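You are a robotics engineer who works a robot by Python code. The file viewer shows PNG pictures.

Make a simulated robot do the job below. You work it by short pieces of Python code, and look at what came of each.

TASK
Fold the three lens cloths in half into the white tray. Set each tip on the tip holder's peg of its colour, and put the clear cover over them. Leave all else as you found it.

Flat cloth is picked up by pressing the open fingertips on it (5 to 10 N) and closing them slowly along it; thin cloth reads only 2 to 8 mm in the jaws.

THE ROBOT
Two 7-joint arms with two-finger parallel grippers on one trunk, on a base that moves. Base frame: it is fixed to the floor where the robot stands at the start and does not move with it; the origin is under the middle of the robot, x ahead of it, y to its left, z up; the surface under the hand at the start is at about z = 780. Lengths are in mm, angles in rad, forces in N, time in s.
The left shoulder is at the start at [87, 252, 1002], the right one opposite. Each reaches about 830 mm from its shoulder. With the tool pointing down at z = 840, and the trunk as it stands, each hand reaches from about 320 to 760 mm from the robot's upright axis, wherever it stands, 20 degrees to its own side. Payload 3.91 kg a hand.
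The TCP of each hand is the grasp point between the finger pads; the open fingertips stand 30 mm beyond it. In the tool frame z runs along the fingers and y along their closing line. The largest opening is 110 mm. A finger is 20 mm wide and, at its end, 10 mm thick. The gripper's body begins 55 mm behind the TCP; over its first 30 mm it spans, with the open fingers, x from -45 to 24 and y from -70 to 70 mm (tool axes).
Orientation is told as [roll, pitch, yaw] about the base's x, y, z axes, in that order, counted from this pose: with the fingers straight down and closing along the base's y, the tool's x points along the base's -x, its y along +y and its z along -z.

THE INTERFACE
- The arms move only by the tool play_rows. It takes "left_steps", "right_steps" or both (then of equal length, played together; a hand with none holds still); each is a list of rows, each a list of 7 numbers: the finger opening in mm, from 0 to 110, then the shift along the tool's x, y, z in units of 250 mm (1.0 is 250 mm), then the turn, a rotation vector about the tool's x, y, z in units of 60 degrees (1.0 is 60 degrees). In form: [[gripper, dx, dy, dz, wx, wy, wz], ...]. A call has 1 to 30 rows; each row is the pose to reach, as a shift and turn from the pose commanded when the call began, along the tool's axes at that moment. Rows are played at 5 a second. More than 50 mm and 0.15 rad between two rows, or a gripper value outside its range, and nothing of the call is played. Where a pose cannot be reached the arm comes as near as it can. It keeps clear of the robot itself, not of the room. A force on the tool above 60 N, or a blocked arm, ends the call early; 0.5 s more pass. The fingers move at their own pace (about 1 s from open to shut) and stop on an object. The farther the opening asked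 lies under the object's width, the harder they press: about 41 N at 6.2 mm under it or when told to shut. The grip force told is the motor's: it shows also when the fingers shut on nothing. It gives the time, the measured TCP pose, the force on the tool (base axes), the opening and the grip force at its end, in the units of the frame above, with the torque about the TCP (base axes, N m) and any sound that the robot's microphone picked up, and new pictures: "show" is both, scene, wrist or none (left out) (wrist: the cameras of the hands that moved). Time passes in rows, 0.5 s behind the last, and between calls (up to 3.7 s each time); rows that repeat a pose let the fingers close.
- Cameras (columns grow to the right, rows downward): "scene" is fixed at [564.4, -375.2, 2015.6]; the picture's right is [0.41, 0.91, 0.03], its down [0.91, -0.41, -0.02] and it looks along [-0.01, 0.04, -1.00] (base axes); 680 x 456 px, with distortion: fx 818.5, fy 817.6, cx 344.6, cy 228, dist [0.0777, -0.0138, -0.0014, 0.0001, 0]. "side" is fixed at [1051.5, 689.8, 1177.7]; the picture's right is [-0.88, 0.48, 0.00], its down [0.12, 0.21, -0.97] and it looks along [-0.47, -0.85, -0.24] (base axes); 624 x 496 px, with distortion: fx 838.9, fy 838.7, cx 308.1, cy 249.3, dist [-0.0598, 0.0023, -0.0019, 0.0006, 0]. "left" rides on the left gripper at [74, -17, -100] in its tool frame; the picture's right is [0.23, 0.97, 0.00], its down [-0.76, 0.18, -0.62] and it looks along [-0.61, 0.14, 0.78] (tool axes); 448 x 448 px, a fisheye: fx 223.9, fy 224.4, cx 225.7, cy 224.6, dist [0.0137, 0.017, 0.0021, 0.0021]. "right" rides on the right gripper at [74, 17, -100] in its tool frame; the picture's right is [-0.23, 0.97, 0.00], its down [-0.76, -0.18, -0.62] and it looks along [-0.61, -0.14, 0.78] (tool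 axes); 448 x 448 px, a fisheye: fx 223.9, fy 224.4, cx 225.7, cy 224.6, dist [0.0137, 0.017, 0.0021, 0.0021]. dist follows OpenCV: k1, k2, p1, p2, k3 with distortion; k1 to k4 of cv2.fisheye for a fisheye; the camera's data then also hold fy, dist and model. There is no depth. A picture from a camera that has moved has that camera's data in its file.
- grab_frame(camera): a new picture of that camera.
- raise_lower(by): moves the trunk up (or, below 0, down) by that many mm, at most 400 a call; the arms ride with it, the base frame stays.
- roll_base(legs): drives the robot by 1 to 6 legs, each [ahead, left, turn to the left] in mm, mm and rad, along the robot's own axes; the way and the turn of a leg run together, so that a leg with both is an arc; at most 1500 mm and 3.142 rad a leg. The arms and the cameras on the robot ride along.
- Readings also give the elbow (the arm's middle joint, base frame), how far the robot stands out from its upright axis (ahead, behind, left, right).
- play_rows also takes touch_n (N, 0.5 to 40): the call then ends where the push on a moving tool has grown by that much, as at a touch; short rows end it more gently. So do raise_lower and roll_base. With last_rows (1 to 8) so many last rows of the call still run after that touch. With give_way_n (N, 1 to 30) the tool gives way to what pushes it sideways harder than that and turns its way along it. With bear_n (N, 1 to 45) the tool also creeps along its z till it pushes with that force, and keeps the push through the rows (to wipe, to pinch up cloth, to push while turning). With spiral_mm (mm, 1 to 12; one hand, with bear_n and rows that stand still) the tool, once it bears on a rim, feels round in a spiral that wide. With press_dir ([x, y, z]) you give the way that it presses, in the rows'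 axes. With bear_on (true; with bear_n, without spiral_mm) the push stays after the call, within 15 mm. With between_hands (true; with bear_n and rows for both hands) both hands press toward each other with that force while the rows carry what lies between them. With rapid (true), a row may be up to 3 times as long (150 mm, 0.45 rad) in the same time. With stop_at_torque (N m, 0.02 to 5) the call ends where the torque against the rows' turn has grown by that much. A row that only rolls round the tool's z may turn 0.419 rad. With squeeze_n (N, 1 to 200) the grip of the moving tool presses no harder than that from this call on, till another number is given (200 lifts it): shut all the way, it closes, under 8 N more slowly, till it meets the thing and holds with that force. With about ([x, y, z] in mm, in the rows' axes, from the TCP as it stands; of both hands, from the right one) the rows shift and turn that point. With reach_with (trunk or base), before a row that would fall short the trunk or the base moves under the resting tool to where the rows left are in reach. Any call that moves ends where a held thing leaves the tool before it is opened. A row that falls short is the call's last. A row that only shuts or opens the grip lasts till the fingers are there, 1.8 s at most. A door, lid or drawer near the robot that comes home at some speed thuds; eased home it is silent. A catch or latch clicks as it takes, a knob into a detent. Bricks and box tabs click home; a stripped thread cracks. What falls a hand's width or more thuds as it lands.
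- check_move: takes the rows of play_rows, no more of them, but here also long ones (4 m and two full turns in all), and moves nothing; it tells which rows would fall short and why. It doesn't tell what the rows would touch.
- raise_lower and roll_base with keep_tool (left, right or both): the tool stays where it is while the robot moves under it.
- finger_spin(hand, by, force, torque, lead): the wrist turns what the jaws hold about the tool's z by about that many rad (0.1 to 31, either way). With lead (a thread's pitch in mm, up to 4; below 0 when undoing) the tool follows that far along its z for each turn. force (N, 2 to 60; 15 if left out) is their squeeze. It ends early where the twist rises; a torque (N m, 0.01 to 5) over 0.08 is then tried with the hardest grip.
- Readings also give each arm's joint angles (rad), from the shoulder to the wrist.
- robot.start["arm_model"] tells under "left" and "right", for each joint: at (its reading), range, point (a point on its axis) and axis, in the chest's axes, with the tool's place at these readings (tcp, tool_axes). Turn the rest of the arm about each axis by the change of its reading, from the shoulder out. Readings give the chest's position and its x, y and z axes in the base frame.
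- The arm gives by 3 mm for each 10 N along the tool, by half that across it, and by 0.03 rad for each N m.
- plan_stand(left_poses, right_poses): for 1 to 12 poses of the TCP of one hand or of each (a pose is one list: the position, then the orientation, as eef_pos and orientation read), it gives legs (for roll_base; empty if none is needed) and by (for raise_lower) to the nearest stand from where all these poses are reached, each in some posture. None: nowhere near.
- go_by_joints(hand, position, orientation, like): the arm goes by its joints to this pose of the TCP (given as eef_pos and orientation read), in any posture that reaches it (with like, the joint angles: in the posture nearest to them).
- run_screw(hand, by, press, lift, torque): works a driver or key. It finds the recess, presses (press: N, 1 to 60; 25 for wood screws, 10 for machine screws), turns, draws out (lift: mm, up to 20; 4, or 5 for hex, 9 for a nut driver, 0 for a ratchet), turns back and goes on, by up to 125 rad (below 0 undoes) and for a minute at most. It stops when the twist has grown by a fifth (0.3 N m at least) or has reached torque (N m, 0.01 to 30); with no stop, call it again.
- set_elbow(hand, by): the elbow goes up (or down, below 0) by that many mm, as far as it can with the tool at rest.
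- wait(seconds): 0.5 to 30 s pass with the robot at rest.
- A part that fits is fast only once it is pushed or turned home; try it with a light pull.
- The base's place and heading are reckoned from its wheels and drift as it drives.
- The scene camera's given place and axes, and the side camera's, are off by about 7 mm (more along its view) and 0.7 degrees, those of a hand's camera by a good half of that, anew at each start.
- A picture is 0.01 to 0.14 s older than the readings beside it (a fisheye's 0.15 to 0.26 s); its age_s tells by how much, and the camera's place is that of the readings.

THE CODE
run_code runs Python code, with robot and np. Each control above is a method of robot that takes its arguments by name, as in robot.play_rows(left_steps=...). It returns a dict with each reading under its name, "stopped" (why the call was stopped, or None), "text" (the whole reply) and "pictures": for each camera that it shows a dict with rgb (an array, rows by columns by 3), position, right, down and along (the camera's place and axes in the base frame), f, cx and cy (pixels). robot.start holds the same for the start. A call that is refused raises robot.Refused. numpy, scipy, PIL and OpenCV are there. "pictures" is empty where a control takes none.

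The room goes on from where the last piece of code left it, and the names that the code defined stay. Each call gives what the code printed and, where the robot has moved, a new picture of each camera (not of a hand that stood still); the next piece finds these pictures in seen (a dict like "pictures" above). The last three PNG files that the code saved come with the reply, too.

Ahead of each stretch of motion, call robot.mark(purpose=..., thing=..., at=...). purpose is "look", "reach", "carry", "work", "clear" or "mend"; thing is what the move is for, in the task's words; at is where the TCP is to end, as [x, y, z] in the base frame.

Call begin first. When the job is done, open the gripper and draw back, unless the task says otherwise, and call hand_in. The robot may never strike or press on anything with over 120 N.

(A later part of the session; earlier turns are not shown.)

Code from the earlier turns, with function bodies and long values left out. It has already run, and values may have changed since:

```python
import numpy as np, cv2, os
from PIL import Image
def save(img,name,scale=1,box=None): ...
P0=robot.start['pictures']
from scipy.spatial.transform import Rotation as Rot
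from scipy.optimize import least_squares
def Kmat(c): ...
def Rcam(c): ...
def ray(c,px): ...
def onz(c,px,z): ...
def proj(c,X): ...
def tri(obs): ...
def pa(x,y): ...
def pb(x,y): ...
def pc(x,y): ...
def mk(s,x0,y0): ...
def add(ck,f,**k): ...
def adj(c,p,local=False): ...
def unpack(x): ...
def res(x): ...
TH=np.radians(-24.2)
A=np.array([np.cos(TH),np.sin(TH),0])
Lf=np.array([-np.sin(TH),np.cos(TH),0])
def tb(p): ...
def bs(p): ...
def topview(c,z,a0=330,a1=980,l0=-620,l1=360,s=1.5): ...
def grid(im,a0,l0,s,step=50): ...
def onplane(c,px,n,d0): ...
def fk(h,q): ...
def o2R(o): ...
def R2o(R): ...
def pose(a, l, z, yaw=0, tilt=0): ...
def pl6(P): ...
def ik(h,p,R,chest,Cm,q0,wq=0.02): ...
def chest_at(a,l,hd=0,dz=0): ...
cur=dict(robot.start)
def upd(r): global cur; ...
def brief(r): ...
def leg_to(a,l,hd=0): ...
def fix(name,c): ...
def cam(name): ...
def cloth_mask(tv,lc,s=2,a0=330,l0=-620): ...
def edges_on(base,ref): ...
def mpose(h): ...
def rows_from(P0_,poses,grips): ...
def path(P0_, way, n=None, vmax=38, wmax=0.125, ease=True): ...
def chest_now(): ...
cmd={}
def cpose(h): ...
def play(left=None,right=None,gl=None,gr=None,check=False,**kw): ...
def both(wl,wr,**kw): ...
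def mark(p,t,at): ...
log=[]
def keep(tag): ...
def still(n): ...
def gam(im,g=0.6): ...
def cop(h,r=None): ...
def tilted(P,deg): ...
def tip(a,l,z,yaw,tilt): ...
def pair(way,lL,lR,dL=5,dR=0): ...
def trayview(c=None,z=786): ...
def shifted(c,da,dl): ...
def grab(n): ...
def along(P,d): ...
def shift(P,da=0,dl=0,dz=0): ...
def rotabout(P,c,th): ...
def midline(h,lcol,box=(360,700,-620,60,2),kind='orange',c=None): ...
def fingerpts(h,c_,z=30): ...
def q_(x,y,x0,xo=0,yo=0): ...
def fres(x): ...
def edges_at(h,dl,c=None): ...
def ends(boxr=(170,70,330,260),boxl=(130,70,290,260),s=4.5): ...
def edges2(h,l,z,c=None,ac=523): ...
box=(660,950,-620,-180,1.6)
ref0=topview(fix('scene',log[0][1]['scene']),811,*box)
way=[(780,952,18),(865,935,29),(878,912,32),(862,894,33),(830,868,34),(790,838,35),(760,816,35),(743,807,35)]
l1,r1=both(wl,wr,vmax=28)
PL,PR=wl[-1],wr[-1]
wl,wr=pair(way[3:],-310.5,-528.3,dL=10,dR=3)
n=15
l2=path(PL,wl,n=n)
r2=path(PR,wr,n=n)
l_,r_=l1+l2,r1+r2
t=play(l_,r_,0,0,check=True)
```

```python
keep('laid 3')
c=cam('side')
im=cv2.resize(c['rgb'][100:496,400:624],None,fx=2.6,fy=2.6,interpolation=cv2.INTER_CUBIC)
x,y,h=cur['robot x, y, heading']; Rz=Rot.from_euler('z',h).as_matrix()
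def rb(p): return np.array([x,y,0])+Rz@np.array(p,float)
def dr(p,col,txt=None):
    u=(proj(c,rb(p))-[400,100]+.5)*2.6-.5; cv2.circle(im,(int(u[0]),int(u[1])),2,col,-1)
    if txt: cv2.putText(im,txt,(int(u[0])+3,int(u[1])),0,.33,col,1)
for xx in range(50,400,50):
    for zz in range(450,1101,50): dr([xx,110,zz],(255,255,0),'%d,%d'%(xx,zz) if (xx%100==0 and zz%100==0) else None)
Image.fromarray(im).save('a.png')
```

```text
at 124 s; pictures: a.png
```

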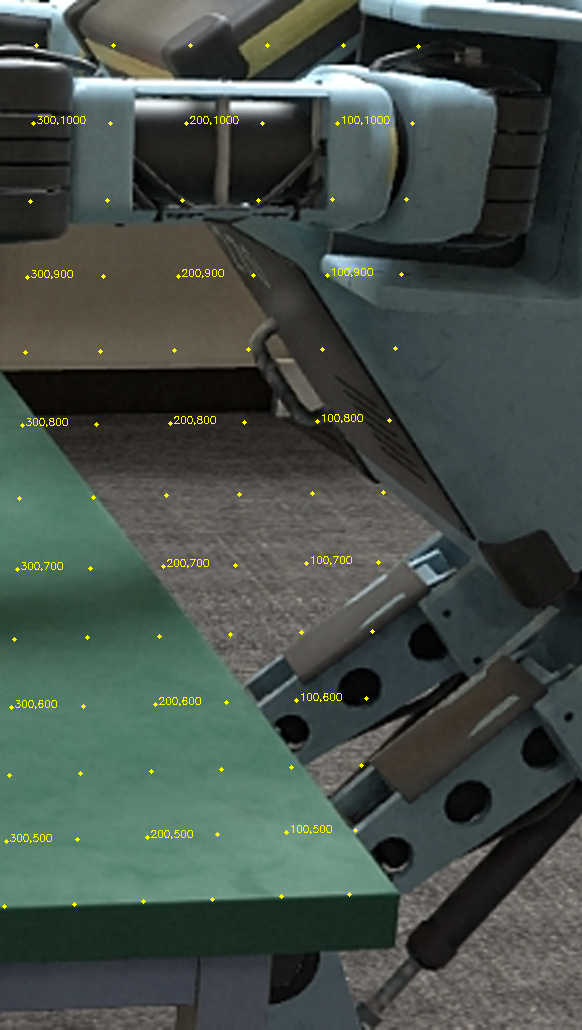

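```python
PL,PR=cpose('left'),cpose('right')
def gen(yaw,tilt=0,lean=0):
    l_=[along(PL,-2),along(PL,-6)]; r_=[along(PR,-2),along(PR,-6)]
    P=pose(437,-276,806,yaw,tilt)
    wl=[along(PL,-32),tip(690,-305,850,-85,20),shift(P,20,0,70),P]
    wr=[along(PR,-32),tip(690,-545,855,85,20),pose(510,-700,930,50)]
    n=max(len(path(along(PL,-6),wl)),len(path(along(PR,-6),wr)))
    return l_+path(along(PL,-6),wl,n=n),r_+path(along(PR,-6),wr,n=n)
for yaw in(-90,-60,-30):
    l_,r_=gen(yaw); print(yaw,len(l_)); play(l_,r_,40,40,check=True)
ch,Cm=chest_at(180,-90,-20)
TIPS={'orange':(685.5,-197.8,813.6),'pink':(775.8,-203.9,816.1),'red':(697.7,144.4,808.4),'blue':(710.2,237.4,814.8),'black':(807.7,157.9,814.3),'yellow':(804.1,204.9,816.6),'white':(857.9,116.2,805.9),'green':(894.6,62.7,809.5),'brown':(868.1,251.1,813),'purple':(427.4,-274.2,812.6)}
for n,p in list(TIPS.items())+[('pegblue',(766,-117,0)),('pegpurple',(719,52,0)),('knob',(879,-124,0))]:
    for z in(815,890):
        q,e1,e2=ik('left',*pose(p[0],p[1],z,-20),ch,Cm,np.array([2.3,.45,-1.6,1.6,1.6,-1.5,1.0])); print(n,z,q,round(e1,1),tb(Cm@fk('left',q)[2][3]+ch))
```

```text
-90 16
every row is in reach
-60 16
every row is in reach
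-30 19
every row is in reach
orange 815 [ 2.26  0.42 -1.64  1.72  1.62 -1.52  1.3 ] 0.0 [ 679.91  110.45 1020.26]
orange 890 [ 2.38  0.41 -1.58  1.69  1.75 -1.62  1.28] 0.0 [ 675.32  110.08 1060.19]
pink 815 [ 2.24  0.35 -1.64  1.35  1.62 -1.53  1.  ] 0.0 [ 679.     89.03 1015.3 ]
pink 890 [ 2.35  0.34 -1.58  1.32  1.7  -1.65  0.99] 0.0 [ 675.23   86.63 1052.38]
red 815 [ 2.27  1.45 -1.65  2.17  1.58 -1.57  0.72] 0.0 [ 524.82  400.13 1005.49]
red 890 [ 2.39  1.42 -1.53  2.14  1.73 -1.76  0.73] 0.0 [ 529.98  396.3  1019.11]
blue 815 [ 2.26  1.64 -1.63  2.05  1.57 -1.58  0.42] 0.0 [ 468.08  428.84 1000.98]
blue 890 [ 2.38  1.61 -1.51  2.02  1.68 -1.8   0.43] 0.0 [ 476.41  425.41 1007.28]
black 815 [ 2.27  1.25 -1.66  1.72  1.59 -1.55  0.47] 0.0 [ 575.25  360.96 1009.55]
black 890 [ 2.39  1.23 -1.59  1.69  1.66 -1.73  0.46] 0.0 [ 577.66  357.3  1028.85]
yellow 815 [ 2.27  1.35 -1.65  1.71  1.59 -1.56  0.36] 0.0 [ 551.06  381.69 1007.47]
yellow 890 [ 2.38  1.33 -1.57  1.68  1.64 -1.75  0.36] 0.0 [ 554.91  377.9  1022.82]
white 815 [ 2.26  1.06 -1.66  1.49  1.6  -1.55  0.43] 0.0 [ 618.62  311.1  1011.83]
white 890 [ 2.37  1.04 -1.6   1.46  1.65 -1.71  0.42] 0.0 [ 619.41  307.21 1036.06]
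green 815 [ 2.24  0.86 -1.65  1.27  1.61 -1.54  0.41] 0.0 [ 651.67  253.04 1011.89]
green 890 [ 2.36  0.84 -1.61  1.24  1.65 -1.69  0.4 ] 0.0 [ 651.23  248.63 1041.33]
brown 815 [ 2.26  1.24 -1.65  1.34  1.6  -1.56  0.1 ] 0.0 [ 578.49  357.9  1008.75]
brown 890 [ 2.4   1.22 -1.62  1.31  1.6  -1.73  0.09] 0.0 [ 581.27  353.65 1029.89]
purple 815 [ 2.29 -0.08 -1.62  1.99  1.63 -1.48  2.06] 0.0 [ 635.33  -47.57 1031.18]
purple 890 [ 2.49 -0.06 -1.53  1.96  1.85 -1.48  2.01] 0.0 [ 625.6   -38.3  1098.84]
pegblue 815 [ 2.25  0.62 -1.65  1.64  1.62 -1.53  1.02] 0.0 [ 674.71  177.61 1017.4 ]
pegblue 890 [ 2.36  0.61 -1.58  1.61  1.72 -1.65  1.01] 0.0 [ 671.71  175.55 1051.51]
pegpurple 815 [ 2.27  1.15 -1.66  2.07  1.59 -1.54  0.92] 0.0 [ 598.85  336.23 1012.83]
pegpurple 890 [ 2.39  1.14 -1.56  2.04  1.73 -1.7   0.92] 0.0 [ 599.5   333.15 1035.7 ]
knob 815 [ 2.23  0.42 -1.63  1.04  1.62 -1.55  0.62] 0.0 [ 680.32  112.17 1011.02]
knob 890 [ 2.34  0.4  -1.59  1.    1.66 -1.67  0.6 ] 0.0 [ 677.33  107.34 1046.79]
at 124 s; pictures: scene, side
```

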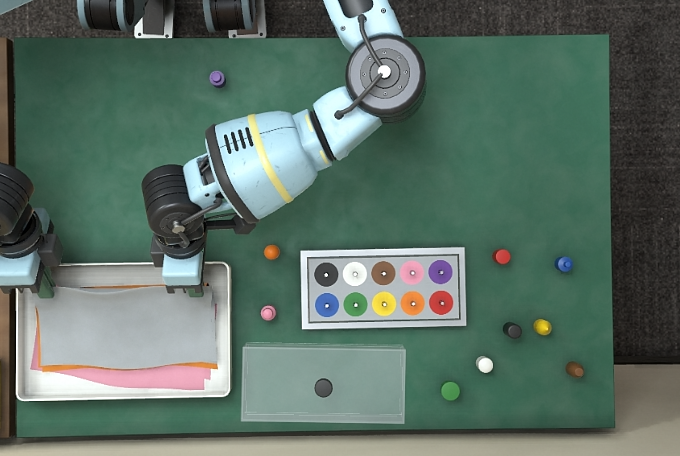

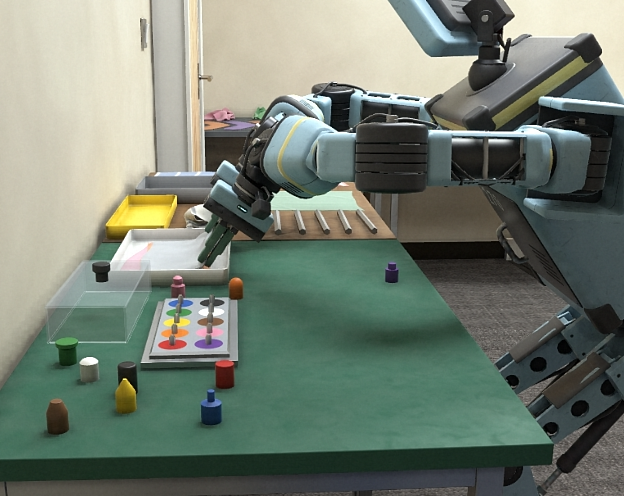

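```python
mark('clear','grey lens cloth',bs([700,-415,870]))
PL,PR=cpose('left'),cpose('right')
l_=[along(PL,-2),along(PL,-6),along(PL,-18),along(PL,-36)]; r_=[along(PR,-2),along(PR,-6),along(PR,-18),along(PR,-36)]
g=[14,18,22,22]
r=play(l_,r_,g,g)
mark('reach','purple tip',bs([438,-276,816]))
wl=[tip(680,-305,855,-85,22),pose(500,-283,885,-64,3),pose(438,-276,858,-60)]
wr=[tip(680,-548,858,85,22),pose(510,-730,930,50)]
l_,r_=both(wl,wr); t=play(l_,r_,40,40,check=True)
if 'every row' in t: r=play(l_,r_,40,40)
Image.fromarray(trayview(grab('scene'),793)).save('a.png')
save(gam(grab('side')['rgb'],1.2),'c.png',9,(105,220,240,290))
```

```text
t=125.6 stopped=None
 left tb=[ 715.1 -311.1  862.7] o=[  34.9    0.1 -114.4] F=[ 0.1 -0.2 -0.1] gap=22.4 gf=0.0 q=[2.32, 0.524, -1.684, 1.766, 1.079, -1.325, -0.239]
 right tb=[ 707.8 -528.9  861.2] o=[-35.   -0.1  65.9] F=[-0.2  0.1 -0.2] gap=22.1 gf=0.1 q=[2.347, 0.506, -1.723, 1.782, 1.087, -1.304, -0.206]
every row is in reach
t=128.0 stopped=None
 left tb=[ 438.  -276.8  857.9] o=[  0.1   0.  -84.3] F=[-0.1 -0.3 -0.1] gap=40.5 gf=0.1 q=[2.37, 0.742, -1.566, 2.41, 1.747, -1.559, 0.625]
 right tb=[ 509.8 -730.5  929.7] o=[ 0.   0.1 25.8] F=[0.3 0.1 0.2] gap=40.1 gf=0.1 q=[2.545, 1.159, -1.583, 2.136, 1.859, -1.756, 0.124]
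at 128 s; pictures: scene, right, left, side, a.png, c.png
```

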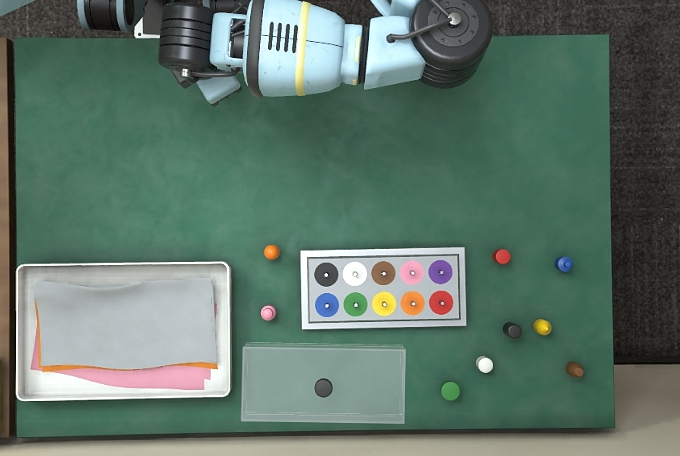

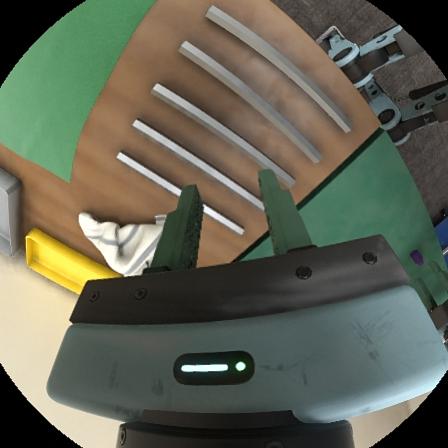

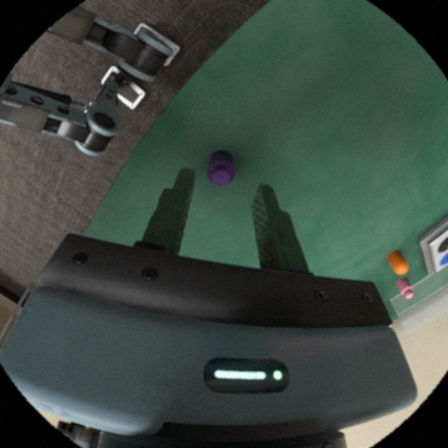

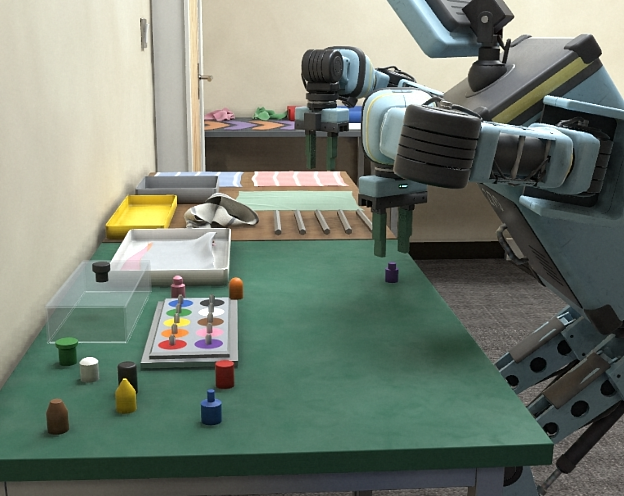

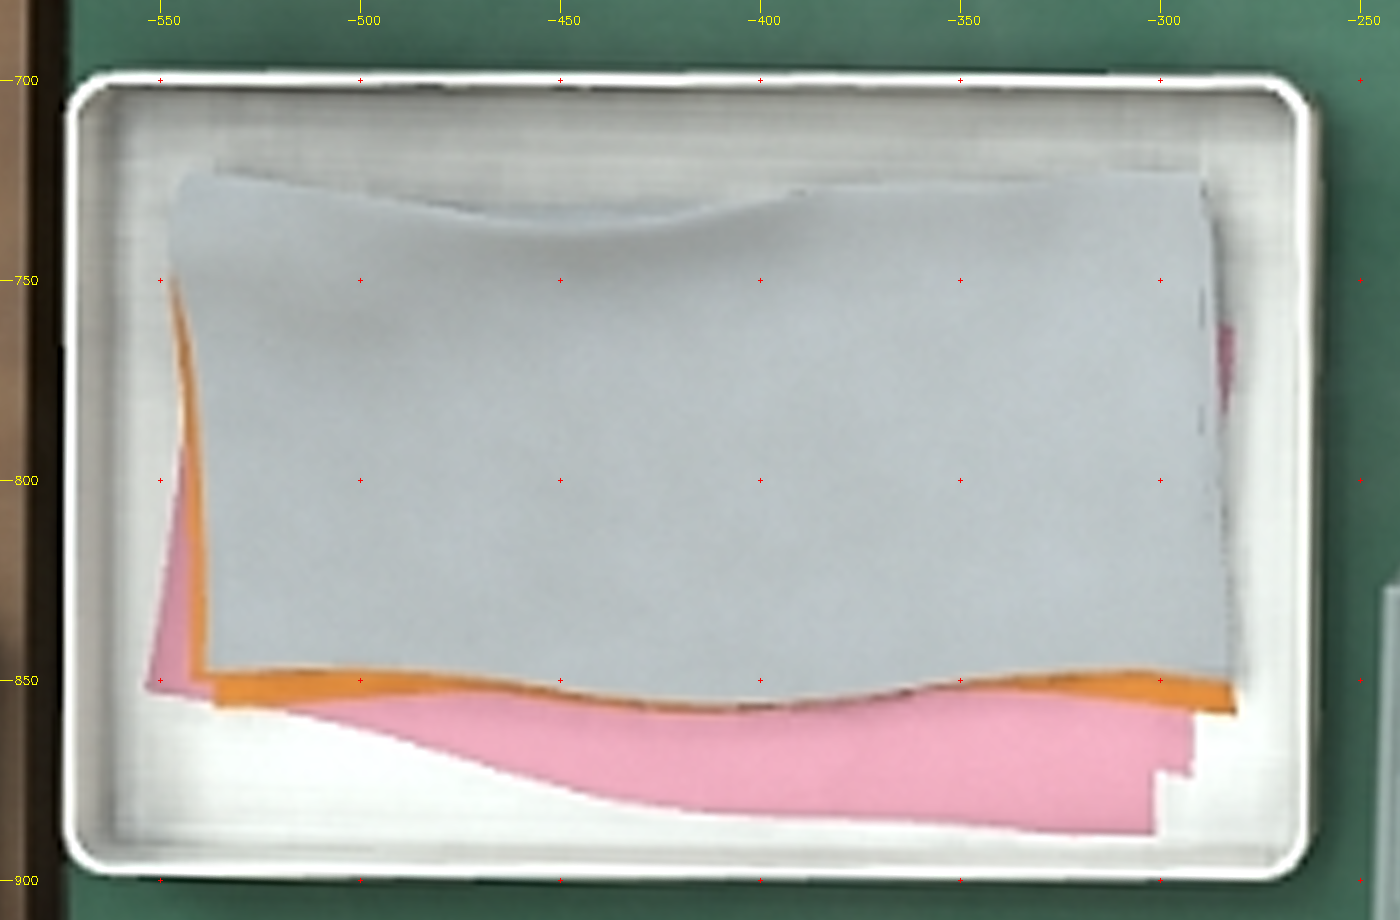

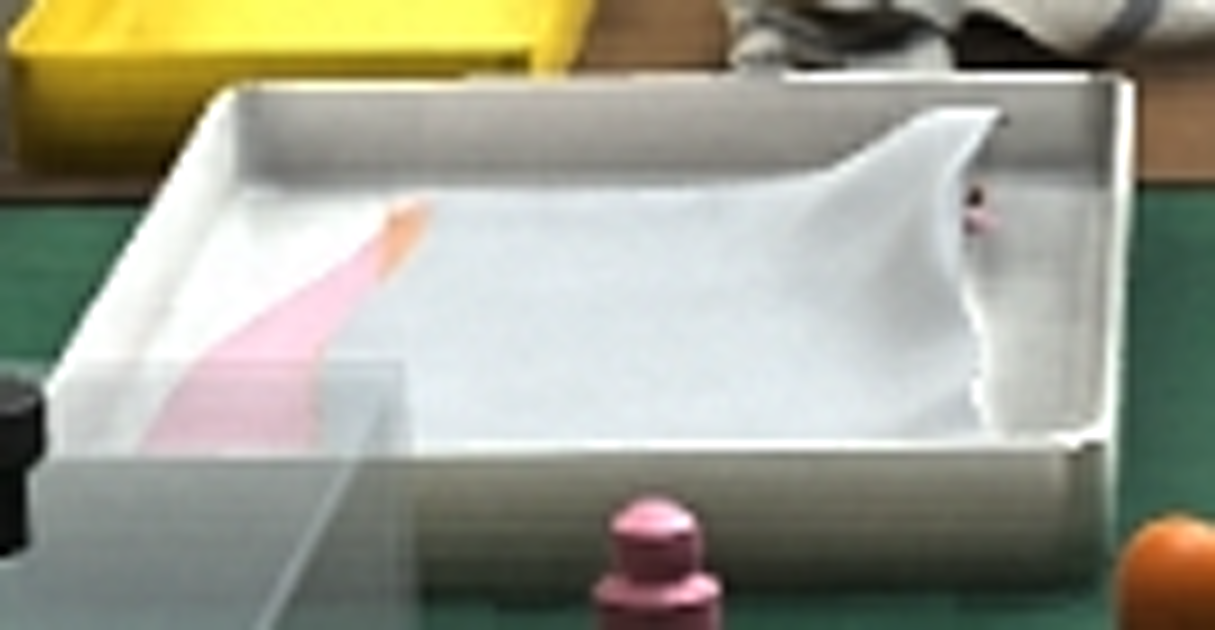

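```python
keep('hover purple')
c=cam('side')
print('right end',tb(tri([(c,(105+1000/9,220+112/9)),(cam('scene'),proj(cam('scene'),bs([723,-540,793])))])[0]))
for px,l in (((105+948/9,220+200/9),-450),((105+935/9,220+112/9),-530),((105+985/9,220+400/9),-300),((105+430/9,220+200/9),-538)): print(l,tb(onplane(c,px,Lf,l)))
# side views of tips, rectified on the vertical plane through each
def sideview(c,a,l,w=18,z0=772,z1=825,s=7):
    aa,zz=np.meshgrid(np.arange(a+w,a-w,-1/s),np.arange(z1,z0,-1/s))
    uv=proj(c,bs(np.c_[aa.ravel(),np.full(aa.size,l),zz.ravel()])).reshape(aa.shape+(2,)).astype(np.float32)
    im=gam(cv2.remap(c['rgb'],uv[...,0],uv[...,1],cv2.INTER_CUBIC),.8)
    for z in range(780,z1,10): cv2.line(im,(0,int((z1-z)*s)),(14,int((z1-z)*s)),(255,255,0),1)
    for d in(-10,0,10): cv2.line(im,(int((w+d)*s),im.shape[0]-12),(int((w+d)*s),im.shape[0]),(255,255,0),1)
    return im
D0=fix('side',P0['side'])
ims=[sideview(D0,p[0],p[1]) for p in TIPS.values()]
Image.fromarray(np.vstack([np.hstack(ims[:5]),np.hstack(ims[5:])])).save('a.png')
Image.fromarray(np.hstack([sideview(D0,719.5,52.6,w=45,s=7),sideview(D0,765,52.8,w=45,s=7)])).save('b.png')
save(gam(seen['left']['rgb'],.55),'c.png',8,(160,130,300,230))
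```

```text
right end [ 723.77 -534.58  808.5 ]
-450 [ 733.47 -450.    809.54]
-530 [ 738.95 -530.    809.75]
-300 [ 721.63 -300.    807.39]
-538 [ 848.16 -538.    789.74]
at 128 s; pictures: a.png, b.png, c.png
```

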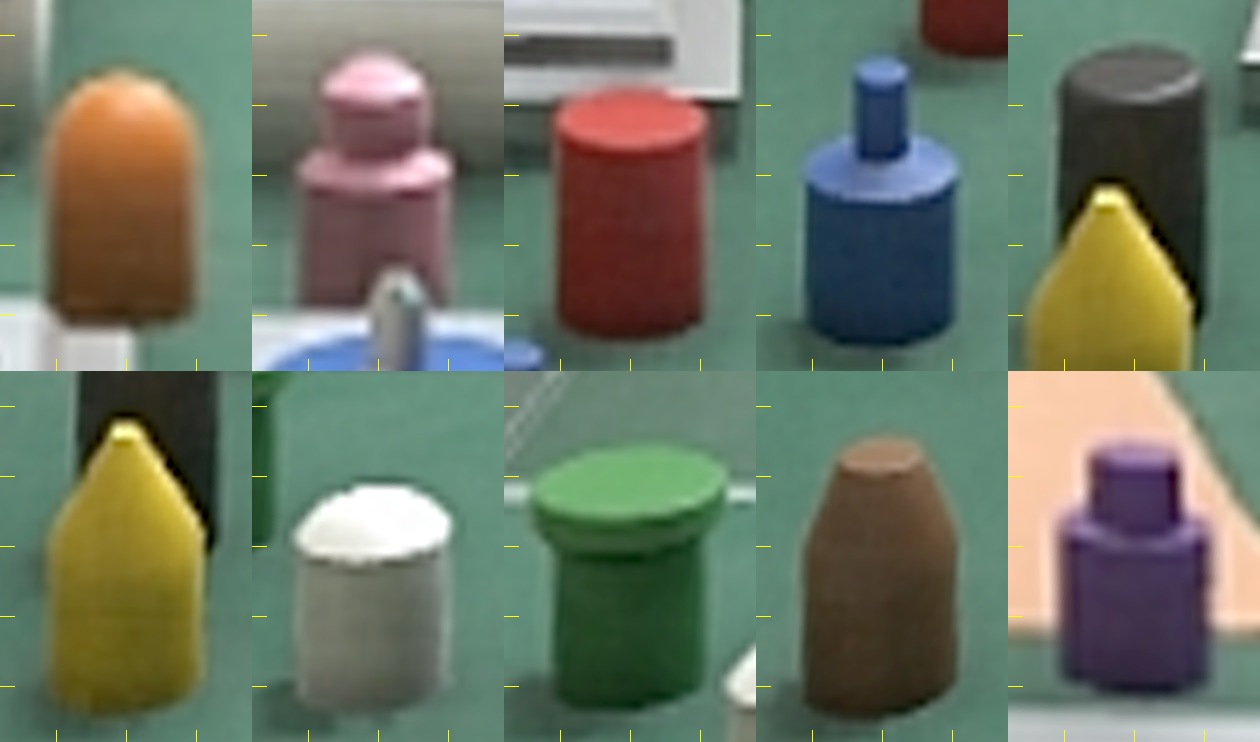

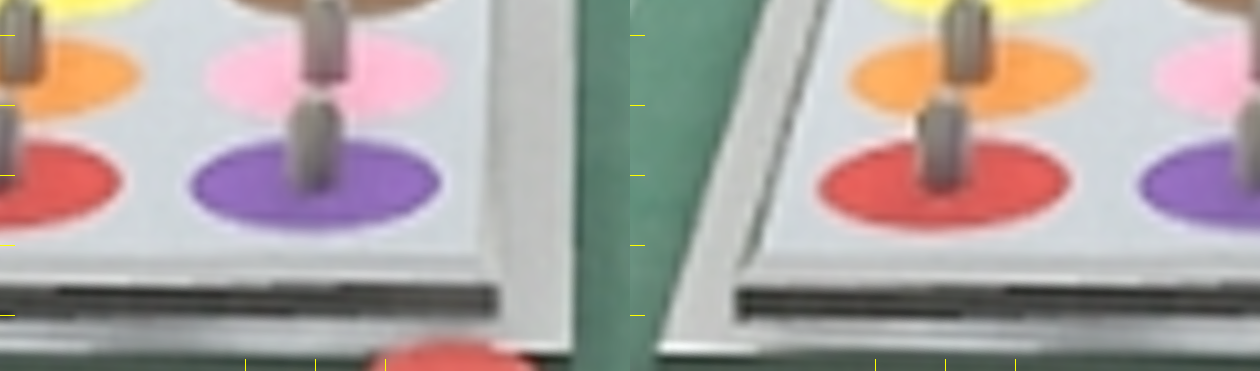

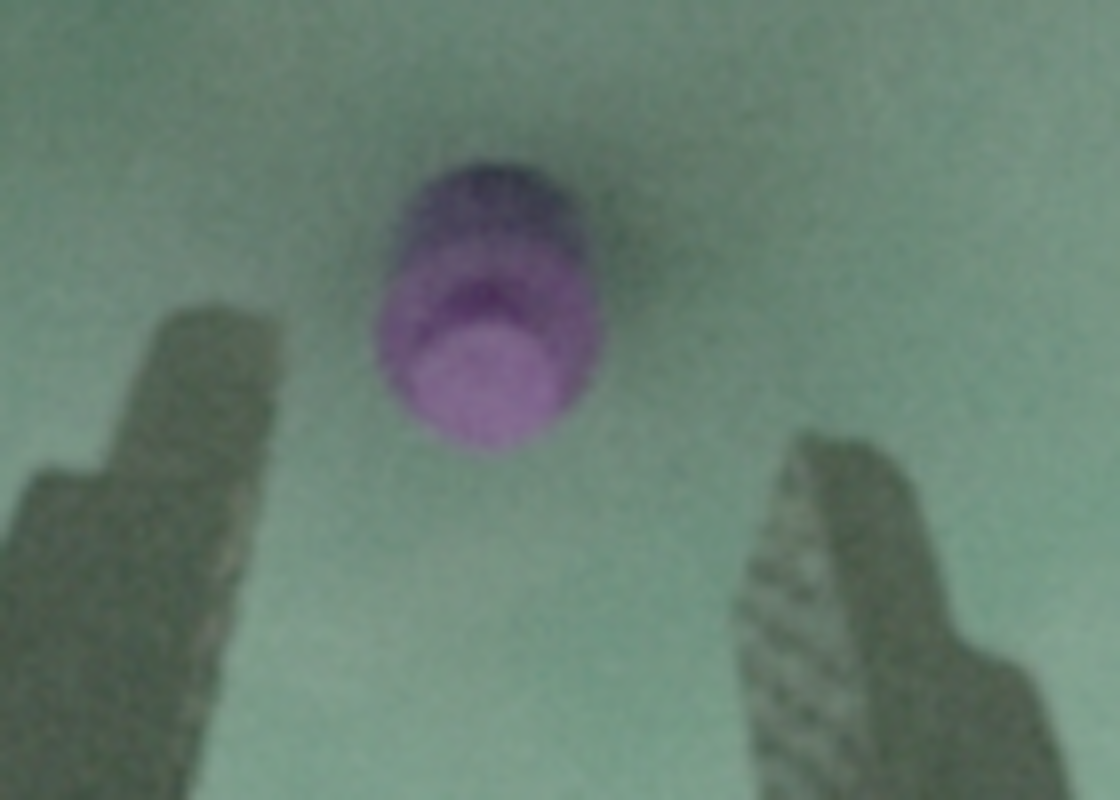

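```python
from scipy.optimize import minimize
from scipy.ndimage import map_coordinates, gaussian_filter
PROF={'orange':[(0,11),(22.5,11),(26,10.4),(29,8.9),(31.5,6.3),(33,3.5),(33.6,.5)],
 'pink':[(0,11),(20.5,11),(22,7.5),(31.5,7.5),(34,5),(36,.5)],'red':[(0,11),(28,11)],
 'blue':[(0,11),(20.5,11),(23,4),(34.6,4)],'black':[(0,11),(32.5,11),(34.2,9.5)],
 'yellow':[(0,11),(20.5,11),(36.5,2)],'white':[(0,11),(21.5,11),(24,7.5),(25.8,.5)],
 'green':[(0,11),(23,11),(24.5,14),(29.4,14)],'brown':[(0,11),(20.5,11),(33,6)],'purple':[(0,11),(21.5,11),(22.5,6.7),(32.5,6.7)]}
def outline(c,name,B,ax=None):
    pr_=np.array(PROF[name],float); zs=np.unique(np.r_[pr_[:,0],np.arange(0,pr_[-1,0],2.)]); rs=np.interp(zs,pr_[:,0],pr_[:,1])
    t=np.linspace(0,2*np.pi,48,endpoint=False)
    U=[proj(c,B+np.c_[r*np.cos(t),r*np.sin(t),np.full(48,z)]) for z,r in zip(zs,rs)]
    o=np.floor(np.vstack(U).min(0))-3; S_=10; sz=((np.vstack(U).max(0)-o+3)*S_).astype(int)
    m=np.zeros((sz[1],sz[0]),np.uint8)
    for u,v in zip(U[:-1],U[1:]): cv2.fillConvexPoly(m,cv2.convexHull(np.round((np.vstack([u,v])-o)*S_).astype(np.int32)),1)
    cn=max(cv2.findContours(m,cv2.RETR_EXTERNAL,cv2.CHAIN_APPROX_NONE)[0],key=len)[:,0].astype(float)
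    cn=gaussian_filter(cn,(5,0),mode='wrap'); tg=np.roll(cn,-4,0)-np.roll(cn,4,0); nr=np.c_[tg[:,1],-tg[:,0]]; nr/=np.linalg.norm(nr,axis=1,keepdims=True)
    return cn[::6]/S_+o,nr[::6]
def fit_tip(c,name,al,z,rng=6,save_as='c.png',keepf=None):
    img=gaussian_filter((c['rgb']/255.)**.6,(.8,.8,0))
    al=np.array(al,float)
    def sc(u,nr):
        v=[np.stack([map_coordinates(img[...,k],[(u+d*nr)[:,1],(u+d*nr)[:,0]],order=1) for k in range(3)],1) for d in(-.9,.9)]
        df=v[0]-v[1]; lum=df.mean(1,keepdims=True); e=np.sqrt((3*(df-lum)**2).sum(1)*2+lum[:,0]**2)
        return np.sqrt(e+.01).mean()
    for it in range(2):
        B=bs([al[0],al[1],z]); u,nr=outline(c,name,B)
        if keepf is not None: k=keepf(u); u,nr=u[k],nr[k]
        M=B+[0,0,14]; J=np.c_[proj(c,M+A)-proj(c,M),proj(c,M+Lf)-proj(c,M)]
        d0=np.zeros(2)
        if it==0:
            g=np.arange(-rng,rng+.1,.75); d0=np.array(max(((x,y) for x in g for y in g),key=lambda d:sc(u+J@d,nr)))
        d=minimize(lambda d:-sc(u+J@d,nr),d0,method='Nelder-Mead',options=dict(initial_simplex=[d0,d0+[.5,0],d0+[0,.5]],xatol=.02)).x
        al=al+d
    u,nr=outline(c,name,bs([al[0],al[1],z]))
    if save_as:
        x0,y0=np.maximum((u.mean(0)-45).astype(int),0); s=8
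        im=gam(cv2.resize(c['rgb'][y0:y0+90,x0:x0+90],None,fx=s,fy=s,interpolation=cv2.INTER_CUBIC),.6)
        for p in u: v=(p-[x0,y0]+.5)*s-.5; cv2.circle(im,(int(round(v[0])),int(round(v[1]))),1,(255,255,0),-1)
        Image.fromarray(im).save(save_as)
    return al
for z in(778,779.6,781): print(z,fit_tip(cam('left'),'purple',(438,-276),z))
e=fit_tip(cam('left'),'purple',(438,-276),779.6)
S1=fix('scene',log[0][1]['scene'])
for n,p in TIPS.items(): print(n,p,fit_tip(S1,n,p[:2],780.3,3,None))
```

```text
778 [ 434.57 -279.5 ]
779.6 [ 434.08 -278.93]
781 [ 433.69 -278.47]
orange (685.5, -197.8, 813.6) [ 685.85 -199.31]
pink (775.8, -203.9, 816.1) [ 776.55 -205.35]
red (697.7, 144.4, 808.4) [697.66 144.95]
blue (710.2, 237.4, 814.8) [710.11 238.63]
black (807.7, 157.9, 814.3) [807.93 158.3 ]
yellow (804.1, 204.9, 816.6) [804.33 204.81]
white (857.9, 116.2, 805.9) [858.72 116.77]
green (894.6, 62.7, 809.5) [894.57  62.66]
brown (868.1, 251.1, 813) [868.46 251.39]
purple (427.4, -274.2, 812.6) [ 426.   -282.94]
at 128 s; pictures: c.png
```

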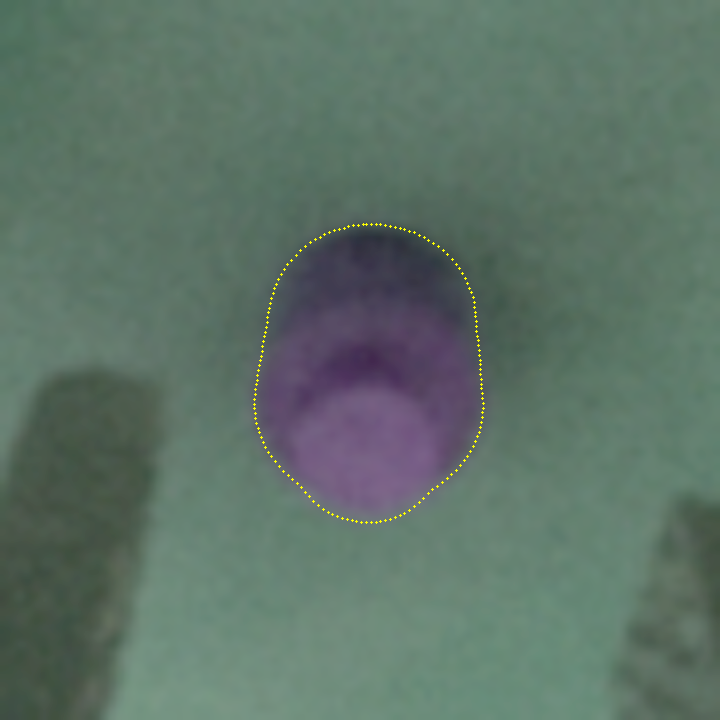

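```python
ZT=779.6
r=play(left=path(cpose('left'),[pose(e[0],e[1],835,-60),pose(e[0],e[1],ZT+36,-60)],vmax=20),gl=40)
c=grab('left'); e2=fit_tip(c,'purple',e,ZT,2); print(e2,tb(mpose('left')[0]))
def intool(h,B): p,R=mpose(h); return R.T@(B-p)
print('tip base in tool',intool('left',bs([e2[0],e2[1],ZT])))
pre={'purple':(c,dict(cur))}
r=play(left=[cpose('left')]*2,gl=0,squeeze_n=15)
save(gam(grab('left')['rgb'],.55),'b.png',8,(170,140,290,240))
save(grab('side')['rgb'],'a.png',12,(360,240,425,295))
```

```text
t=129.2 stopped=None
 left tb=[ 433.9 -279.3  815.8] o=[  0.1   0.  -84.4] F=[-0.2 -0.5  0. ] gap=40.5 gf=0.0 q=[2.279, 0.73, -1.635, 2.433, 1.604, -1.518, 0.656]
 right tb=[ 509.6 -730.4  929.7] o=[ 0.   0.  25.9] F=[-0.   0.1  0.2] gap=40.1 gf=0.1 q=[2.545, 1.161, -1.581, 2.138, 1.859, -1.756, 0.124]
[ 433.49 -278.42] [ 433.91 -279.27  815.8 ]
tip base in tool [ 0.95 -0.02 36.2 ]
t=131.3 stopped=None
 left tb=[ 434.  -279.3  815.6] o=[  0.1   0.  -84.3] F=[-0.3 -0.3  0.2] gap=21.4 gf=12.3 q=[2.278, 0.73, -1.635, 2.431, 1.604, -1.518, 0.656]
 right tb=[ 509.6 -730.5  929.7] o=[ 0.   0.  25.9] F=[ 0.1  0.1 -0.1] gap=40.1 gf=0.1 q=[2.545, 1.161, -1.581, 2.138, 1.859, -1.756, 0.124]
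at 131 s; pictures: scene, left, side, c.png, b.png, a.png
```

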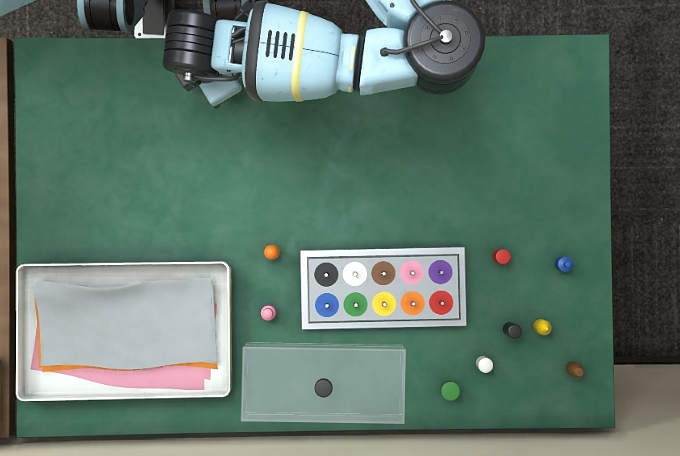

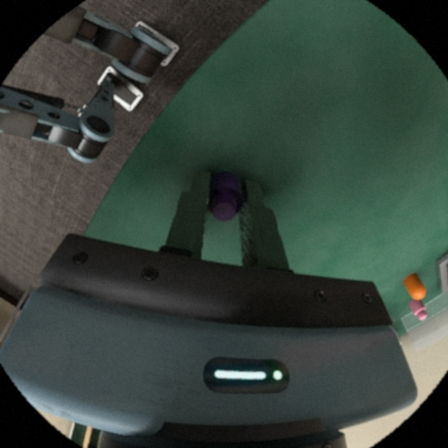

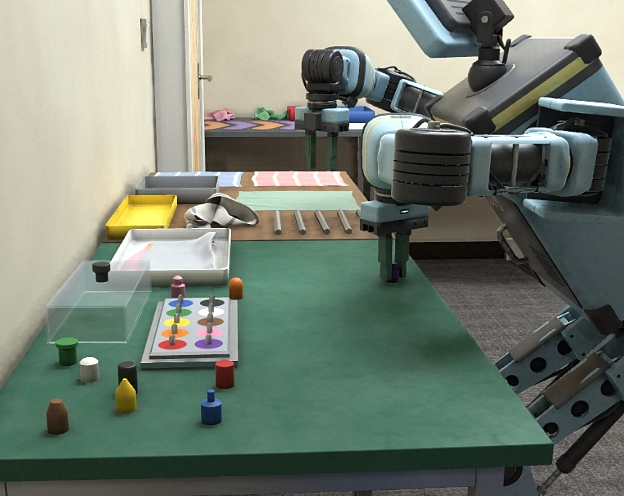

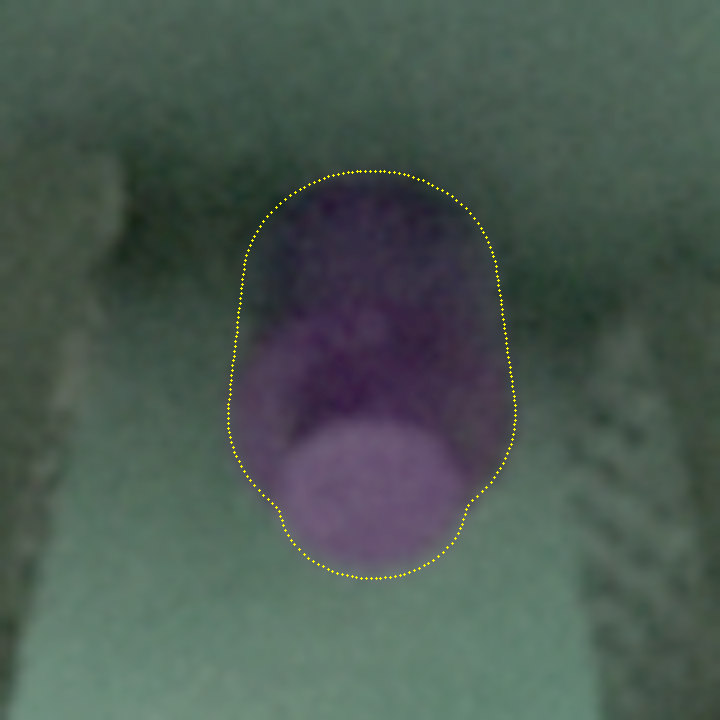

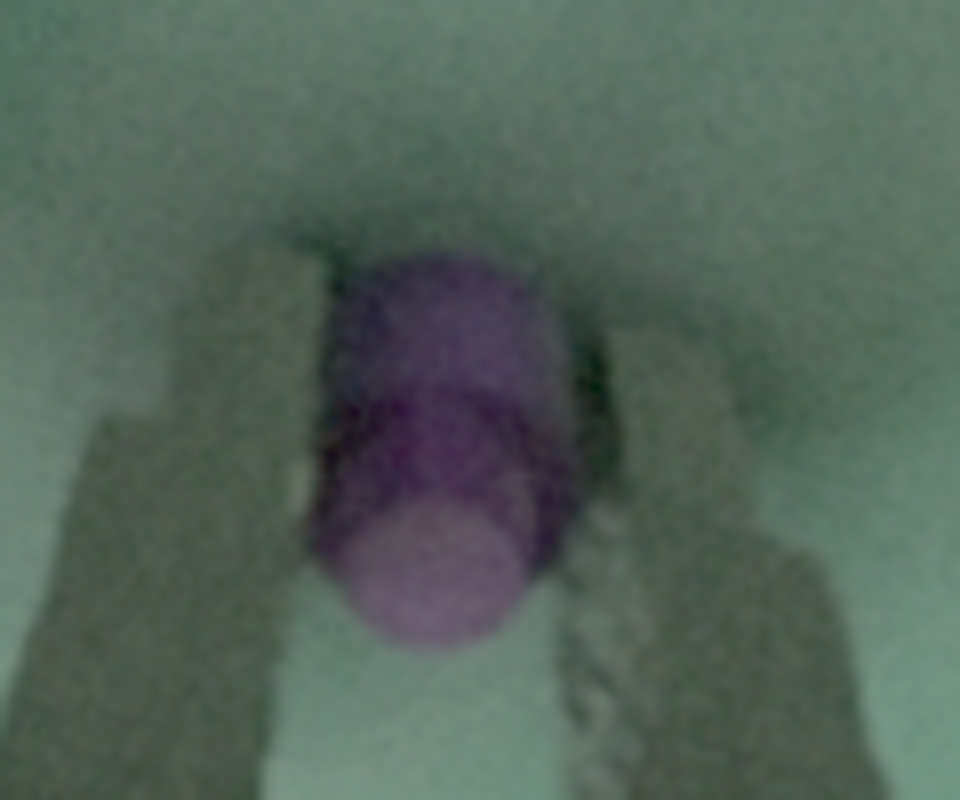

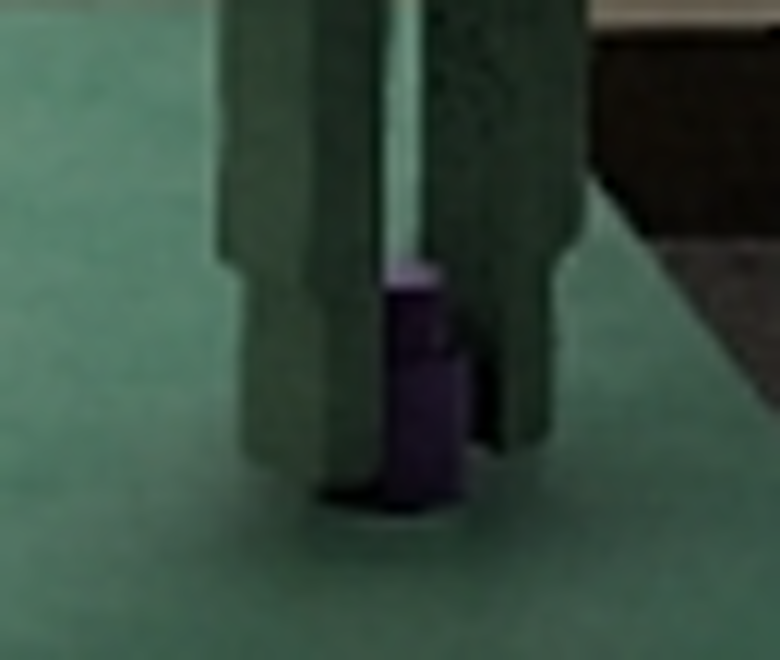

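```python
mark('carry','purple tip',bs([725,50,835]))
P=cpose('left')
l_=path(P,[shift(P,3,3,45),pose(565,-172,885,15)])
t=play(left=l_,gl=0,check=True)
if 'every row' in t:
    r=play(left=l_,gl=0)
    r=upd(robot.roll_base(legs=[leg_to(185,-70,-15)])); cmd.clear(); brief(r); print(tb(list(r['robot x, y, heading'][:2])+[0]),np.degrees(r['robot x, y, heading'][2]-TH))
```

```text
every row is in reach
t=135.6 stopped=None
 left tb=[ 565.1 -172.1  885.1] o=[ 0.1 -0.2 -9.1] F=[-0.2 -0.4 -0.2] gap=21.4 gf=12.1 q=[2.431, 0.946, -1.632, 2.009, 1.749, -1.632, 1.333]
 right tb=[ 509.5 -730.3  929.7] o=[ 0.   0.  25.9] F=[0. 0. 0.] gap=40.1 gf=0.1 q=[2.543, 1.161, -1.583, 2.138, 1.857, -1.754, 0.122]
t=139.4 stopped=None
 left tb=[708.8  51.8 885.3] o=[  0.1  -0.3 -24.1] F=[-0.3 -0.5 -0.1] gap=21.4 gf=12.1 q=[2.431, 0.946, -1.632, 2.009, 1.749, -1.632, 1.333]
 right tb=[ 511.8 -473.2  929.6] o=[ 0.  0. 11.] F=[0.3 0.  0. ] gap=40.1 gf=0.1 q=[2.543, 1.159, -1.583, 2.136, 1.857, -1.754, 0.122]
[184.57 -66.48   0.  ] -15.391383643539884
at 139 s; pictures: scene, right, left, side
```

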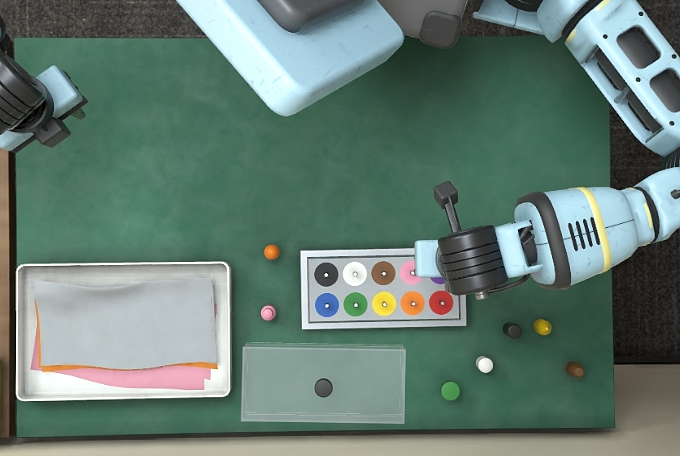

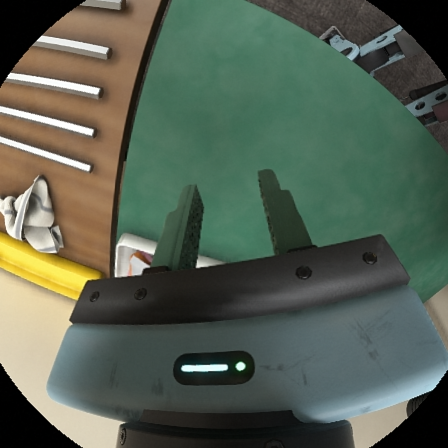

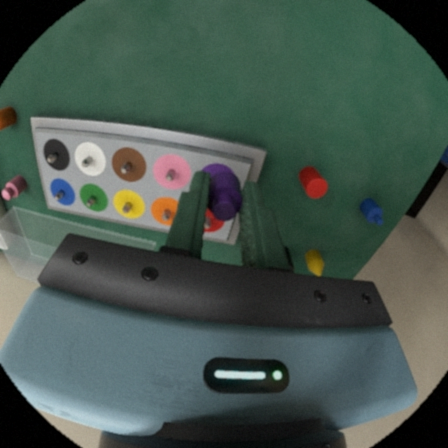

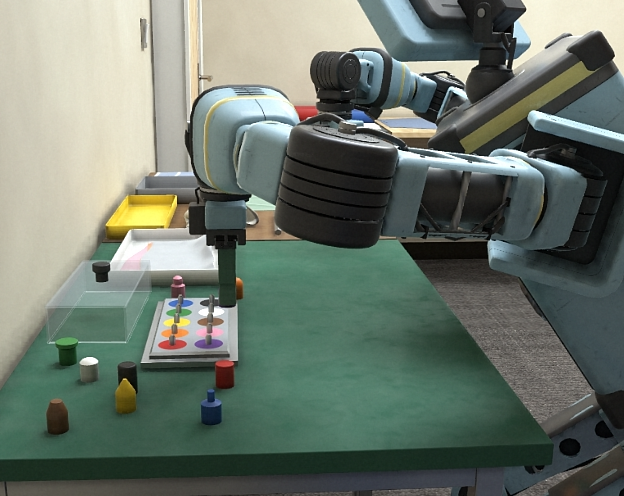

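```python
keep('over holder')
PEG={n:np.array([(j-.5)*45.55,(i-2)*42.6]) for j,row in enumerate((('black','white','brown','pink','purple'),('blue','green','yellow','orange','red'))) for i,n in enumerate(row)}
HR=np.array([742.7,-32.55,799.,0.3,0,0])  # real pose: a,l,z,yaw,rot about a, rot about l
def hpt(H,xy,z=0):
    xy=np.atleast_2d(xy); R=Rot.from_euler('zxy',H[3:6],degrees=True).as_matrix()
    return bs(np.c_[xy,np.full(len(xy),z)]@R.T+H[:3])
def handmask(c,gap,held=None,cu=None):
    cu=cu or cur; p=np.array(cu['left_eef_pos']);R=o2R(cu['left_orientation']); m=np.zeros((448,448),np.uint8)
    for sy in(-1,1):
        Pn=[p+R@[x,sy*y,z] for x in(-10,10) for y in(gap/2,gap/2+15) for z in(30,0,-30,-50)]
        cv2.fillConvexPoly(m,cv2.convexHull(proj(c,Pn).astype(np.int32)),1)
    cv2.fillPoly(m,[np.array([(25,268),(52,222),(72,230),(230,257),(384,276),(448,330),(448,448),(0,448),(0,340)],np.int32)],1)
    if held: cv2.fillPoly(m,[outline(c,held,p+R@[0,0,36])[0].astype(np.int32)],1)
    return m
placed=[]
def fit_holder(c,H0,gap=22,held=None,free=(0,1,2,3),cu=None,save_as='c.png',skip=None,rngs=(6,3,2,2)):
    img=gaussian_filter((c['rgb']/255.)**.6,(.7,.7,0)); H=np.array(H0,float); m0=handmask(c,gap,held,cu)
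    t=np.linspace(0,2*np.pi,48,endpoint=False); circ=np.c_[np.cos(t),np.sin(t)]
    XY=np.vstack([PEG[n]+17.85*circ for n in PEG]); N=np.vstack([circ]*10); free=list(free)
    for rg in rngs:
        m=m0.copy()
        for n in PEG:
            if n in (placed if skip is None else skip): cv2.fillPoly(m,[outline(c,n,hpt(H,PEG[n])[0])[0].astype(np.int32)],1)
            else: cv2.fillConvexPoly(m,cv2.convexHull(proj(c,np.vstack([hpt(H,PEG[n]+4*circ,z) for z in(0,12)])).astype(np.int32)),1)
        m=cv2.dilate(m,np.ones((7,7),np.uint8))
        u=proj(c,hpt(H,XY)); tg=proj(c,hpt(H,XY+N@[[0,1],[-1,0]]*.5))-u; nr=np.c_[tg[:,1],-tg[:,0]]; nr/=np.linalg.norm(nr,axis=1,keepdims=True)
        ok=(np.hypot(u[:,0]-225,u[:,1]-225)<235)&(u>8).all(1)&(u<440).all(1); ui=np.clip(u.astype(int),0,447); ok&=m[ui[:,1],ui[:,0]]==0
        ds=np.arange(-rg-1,rg+1.01,.25); Pp=u[:,None]+ds[None,:,None]*nr[:,None]
        v=np.stack([map_coordinates(img[...,k],[Pp[...,1],Pp[...,0]],order=1) for k in range(3)],-1)**(1/.6)
        g=np.linalg.norm(v[:,8:]-v[:,:-8],axis=-1); dm=ds[4:-4]; k=g.argmax(1)
        w=np.maximum(g-.7*g.max(1,keepdims=True),0)*(np.abs(dm[None]-dm[k][:,None])<2); off=(w*dm).sum(1)/(w.sum(1)+1e-9)
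        ok&=(k>0)&(k<len(dm)-1)&(g.max(1)>.02); tgt=u+off[:,None]*nr
        def f(x):
            Hh=H.copy(); Hh[free]=x[:-1]; return np.r_[((proj(c,hpt(Hh,(XY+N*x[-1])[ok]))-tgt[ok])*nr[ok]).sum(1),x[-1]*2]
        s=least_squares(f,np.r_[H[free],0],loss='cauchy',f_scale=.5); H[free]=s.x[:-1]
    if save_as:
        im=gam(cv2.resize(c['rgb'][60:290],None,fx=3.3,fy=3.3,interpolation=cv2.INTER_CUBIC),.7)
        for p,o in zip(proj(c,hpt(H,XY)),ok):
            v=(p-[0,60]+.5)*3.3-.5; cv2.circle(im,(int(round(v[0])),int(round(v[1]))),1,(0,255,255) if o else (255,0,0),-1)
        Image.fromarray(im).save(save_as)
    print('holder',np.round(H,2),'n',ok.sum(),'rms %.2f dr %.2f'%(np.sqrt(np.median(s.fun**2)),s.x[-1]))
    return H
c=cam('left')
print(tb(onz(c,[(57,155),(90,158),(129,164),(172,171)],799)),tb(hpt(HR,[PEG[n] for n in('black','white','brown','pink')])))
d=(tb(onz(c,[(129,164),(172,171)],799))-tb(hpt(HR,[PEG[n] for n in('brown','pink')]))).mean(0)
H1=fit_holder(c,HR+np.r_[d[:2],0,0,0,0],held='purple'); print(tb(hpt(H1,PEG['purple'])))
H1b=fit_holder(c,H1,held='purple',free=range(6),save_as=None); print(tb(hpt(H1b,PEG['purple'])))
```

```text
[[ 732.43 -120.06  799.  ]
 [ 731.16  -78.35  799.  ]
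 [ 731.59  -35.64  799.  ]
 [ 731.44    6.87  799.  ]] [[ 720.37 -117.87  799.  ]
 [ 720.15  -75.27  799.  ]
 [ 719.93  -32.67  799.  ]
 [ 719.7     9.93  799.  ]]
holder [754.89 -36.23 799.86  -0.12   0.     0.  ] n 322 rms 0.14 dr -0.01
[[732.3   49.02 799.86]]
holder [754.88 -36.29 799.92  -0.01   0.26  -0.62] n 325 rms 0.10 dr -0.07
[[732.12  48.91 800.06]]
at 139 s; pictures: c.png
```

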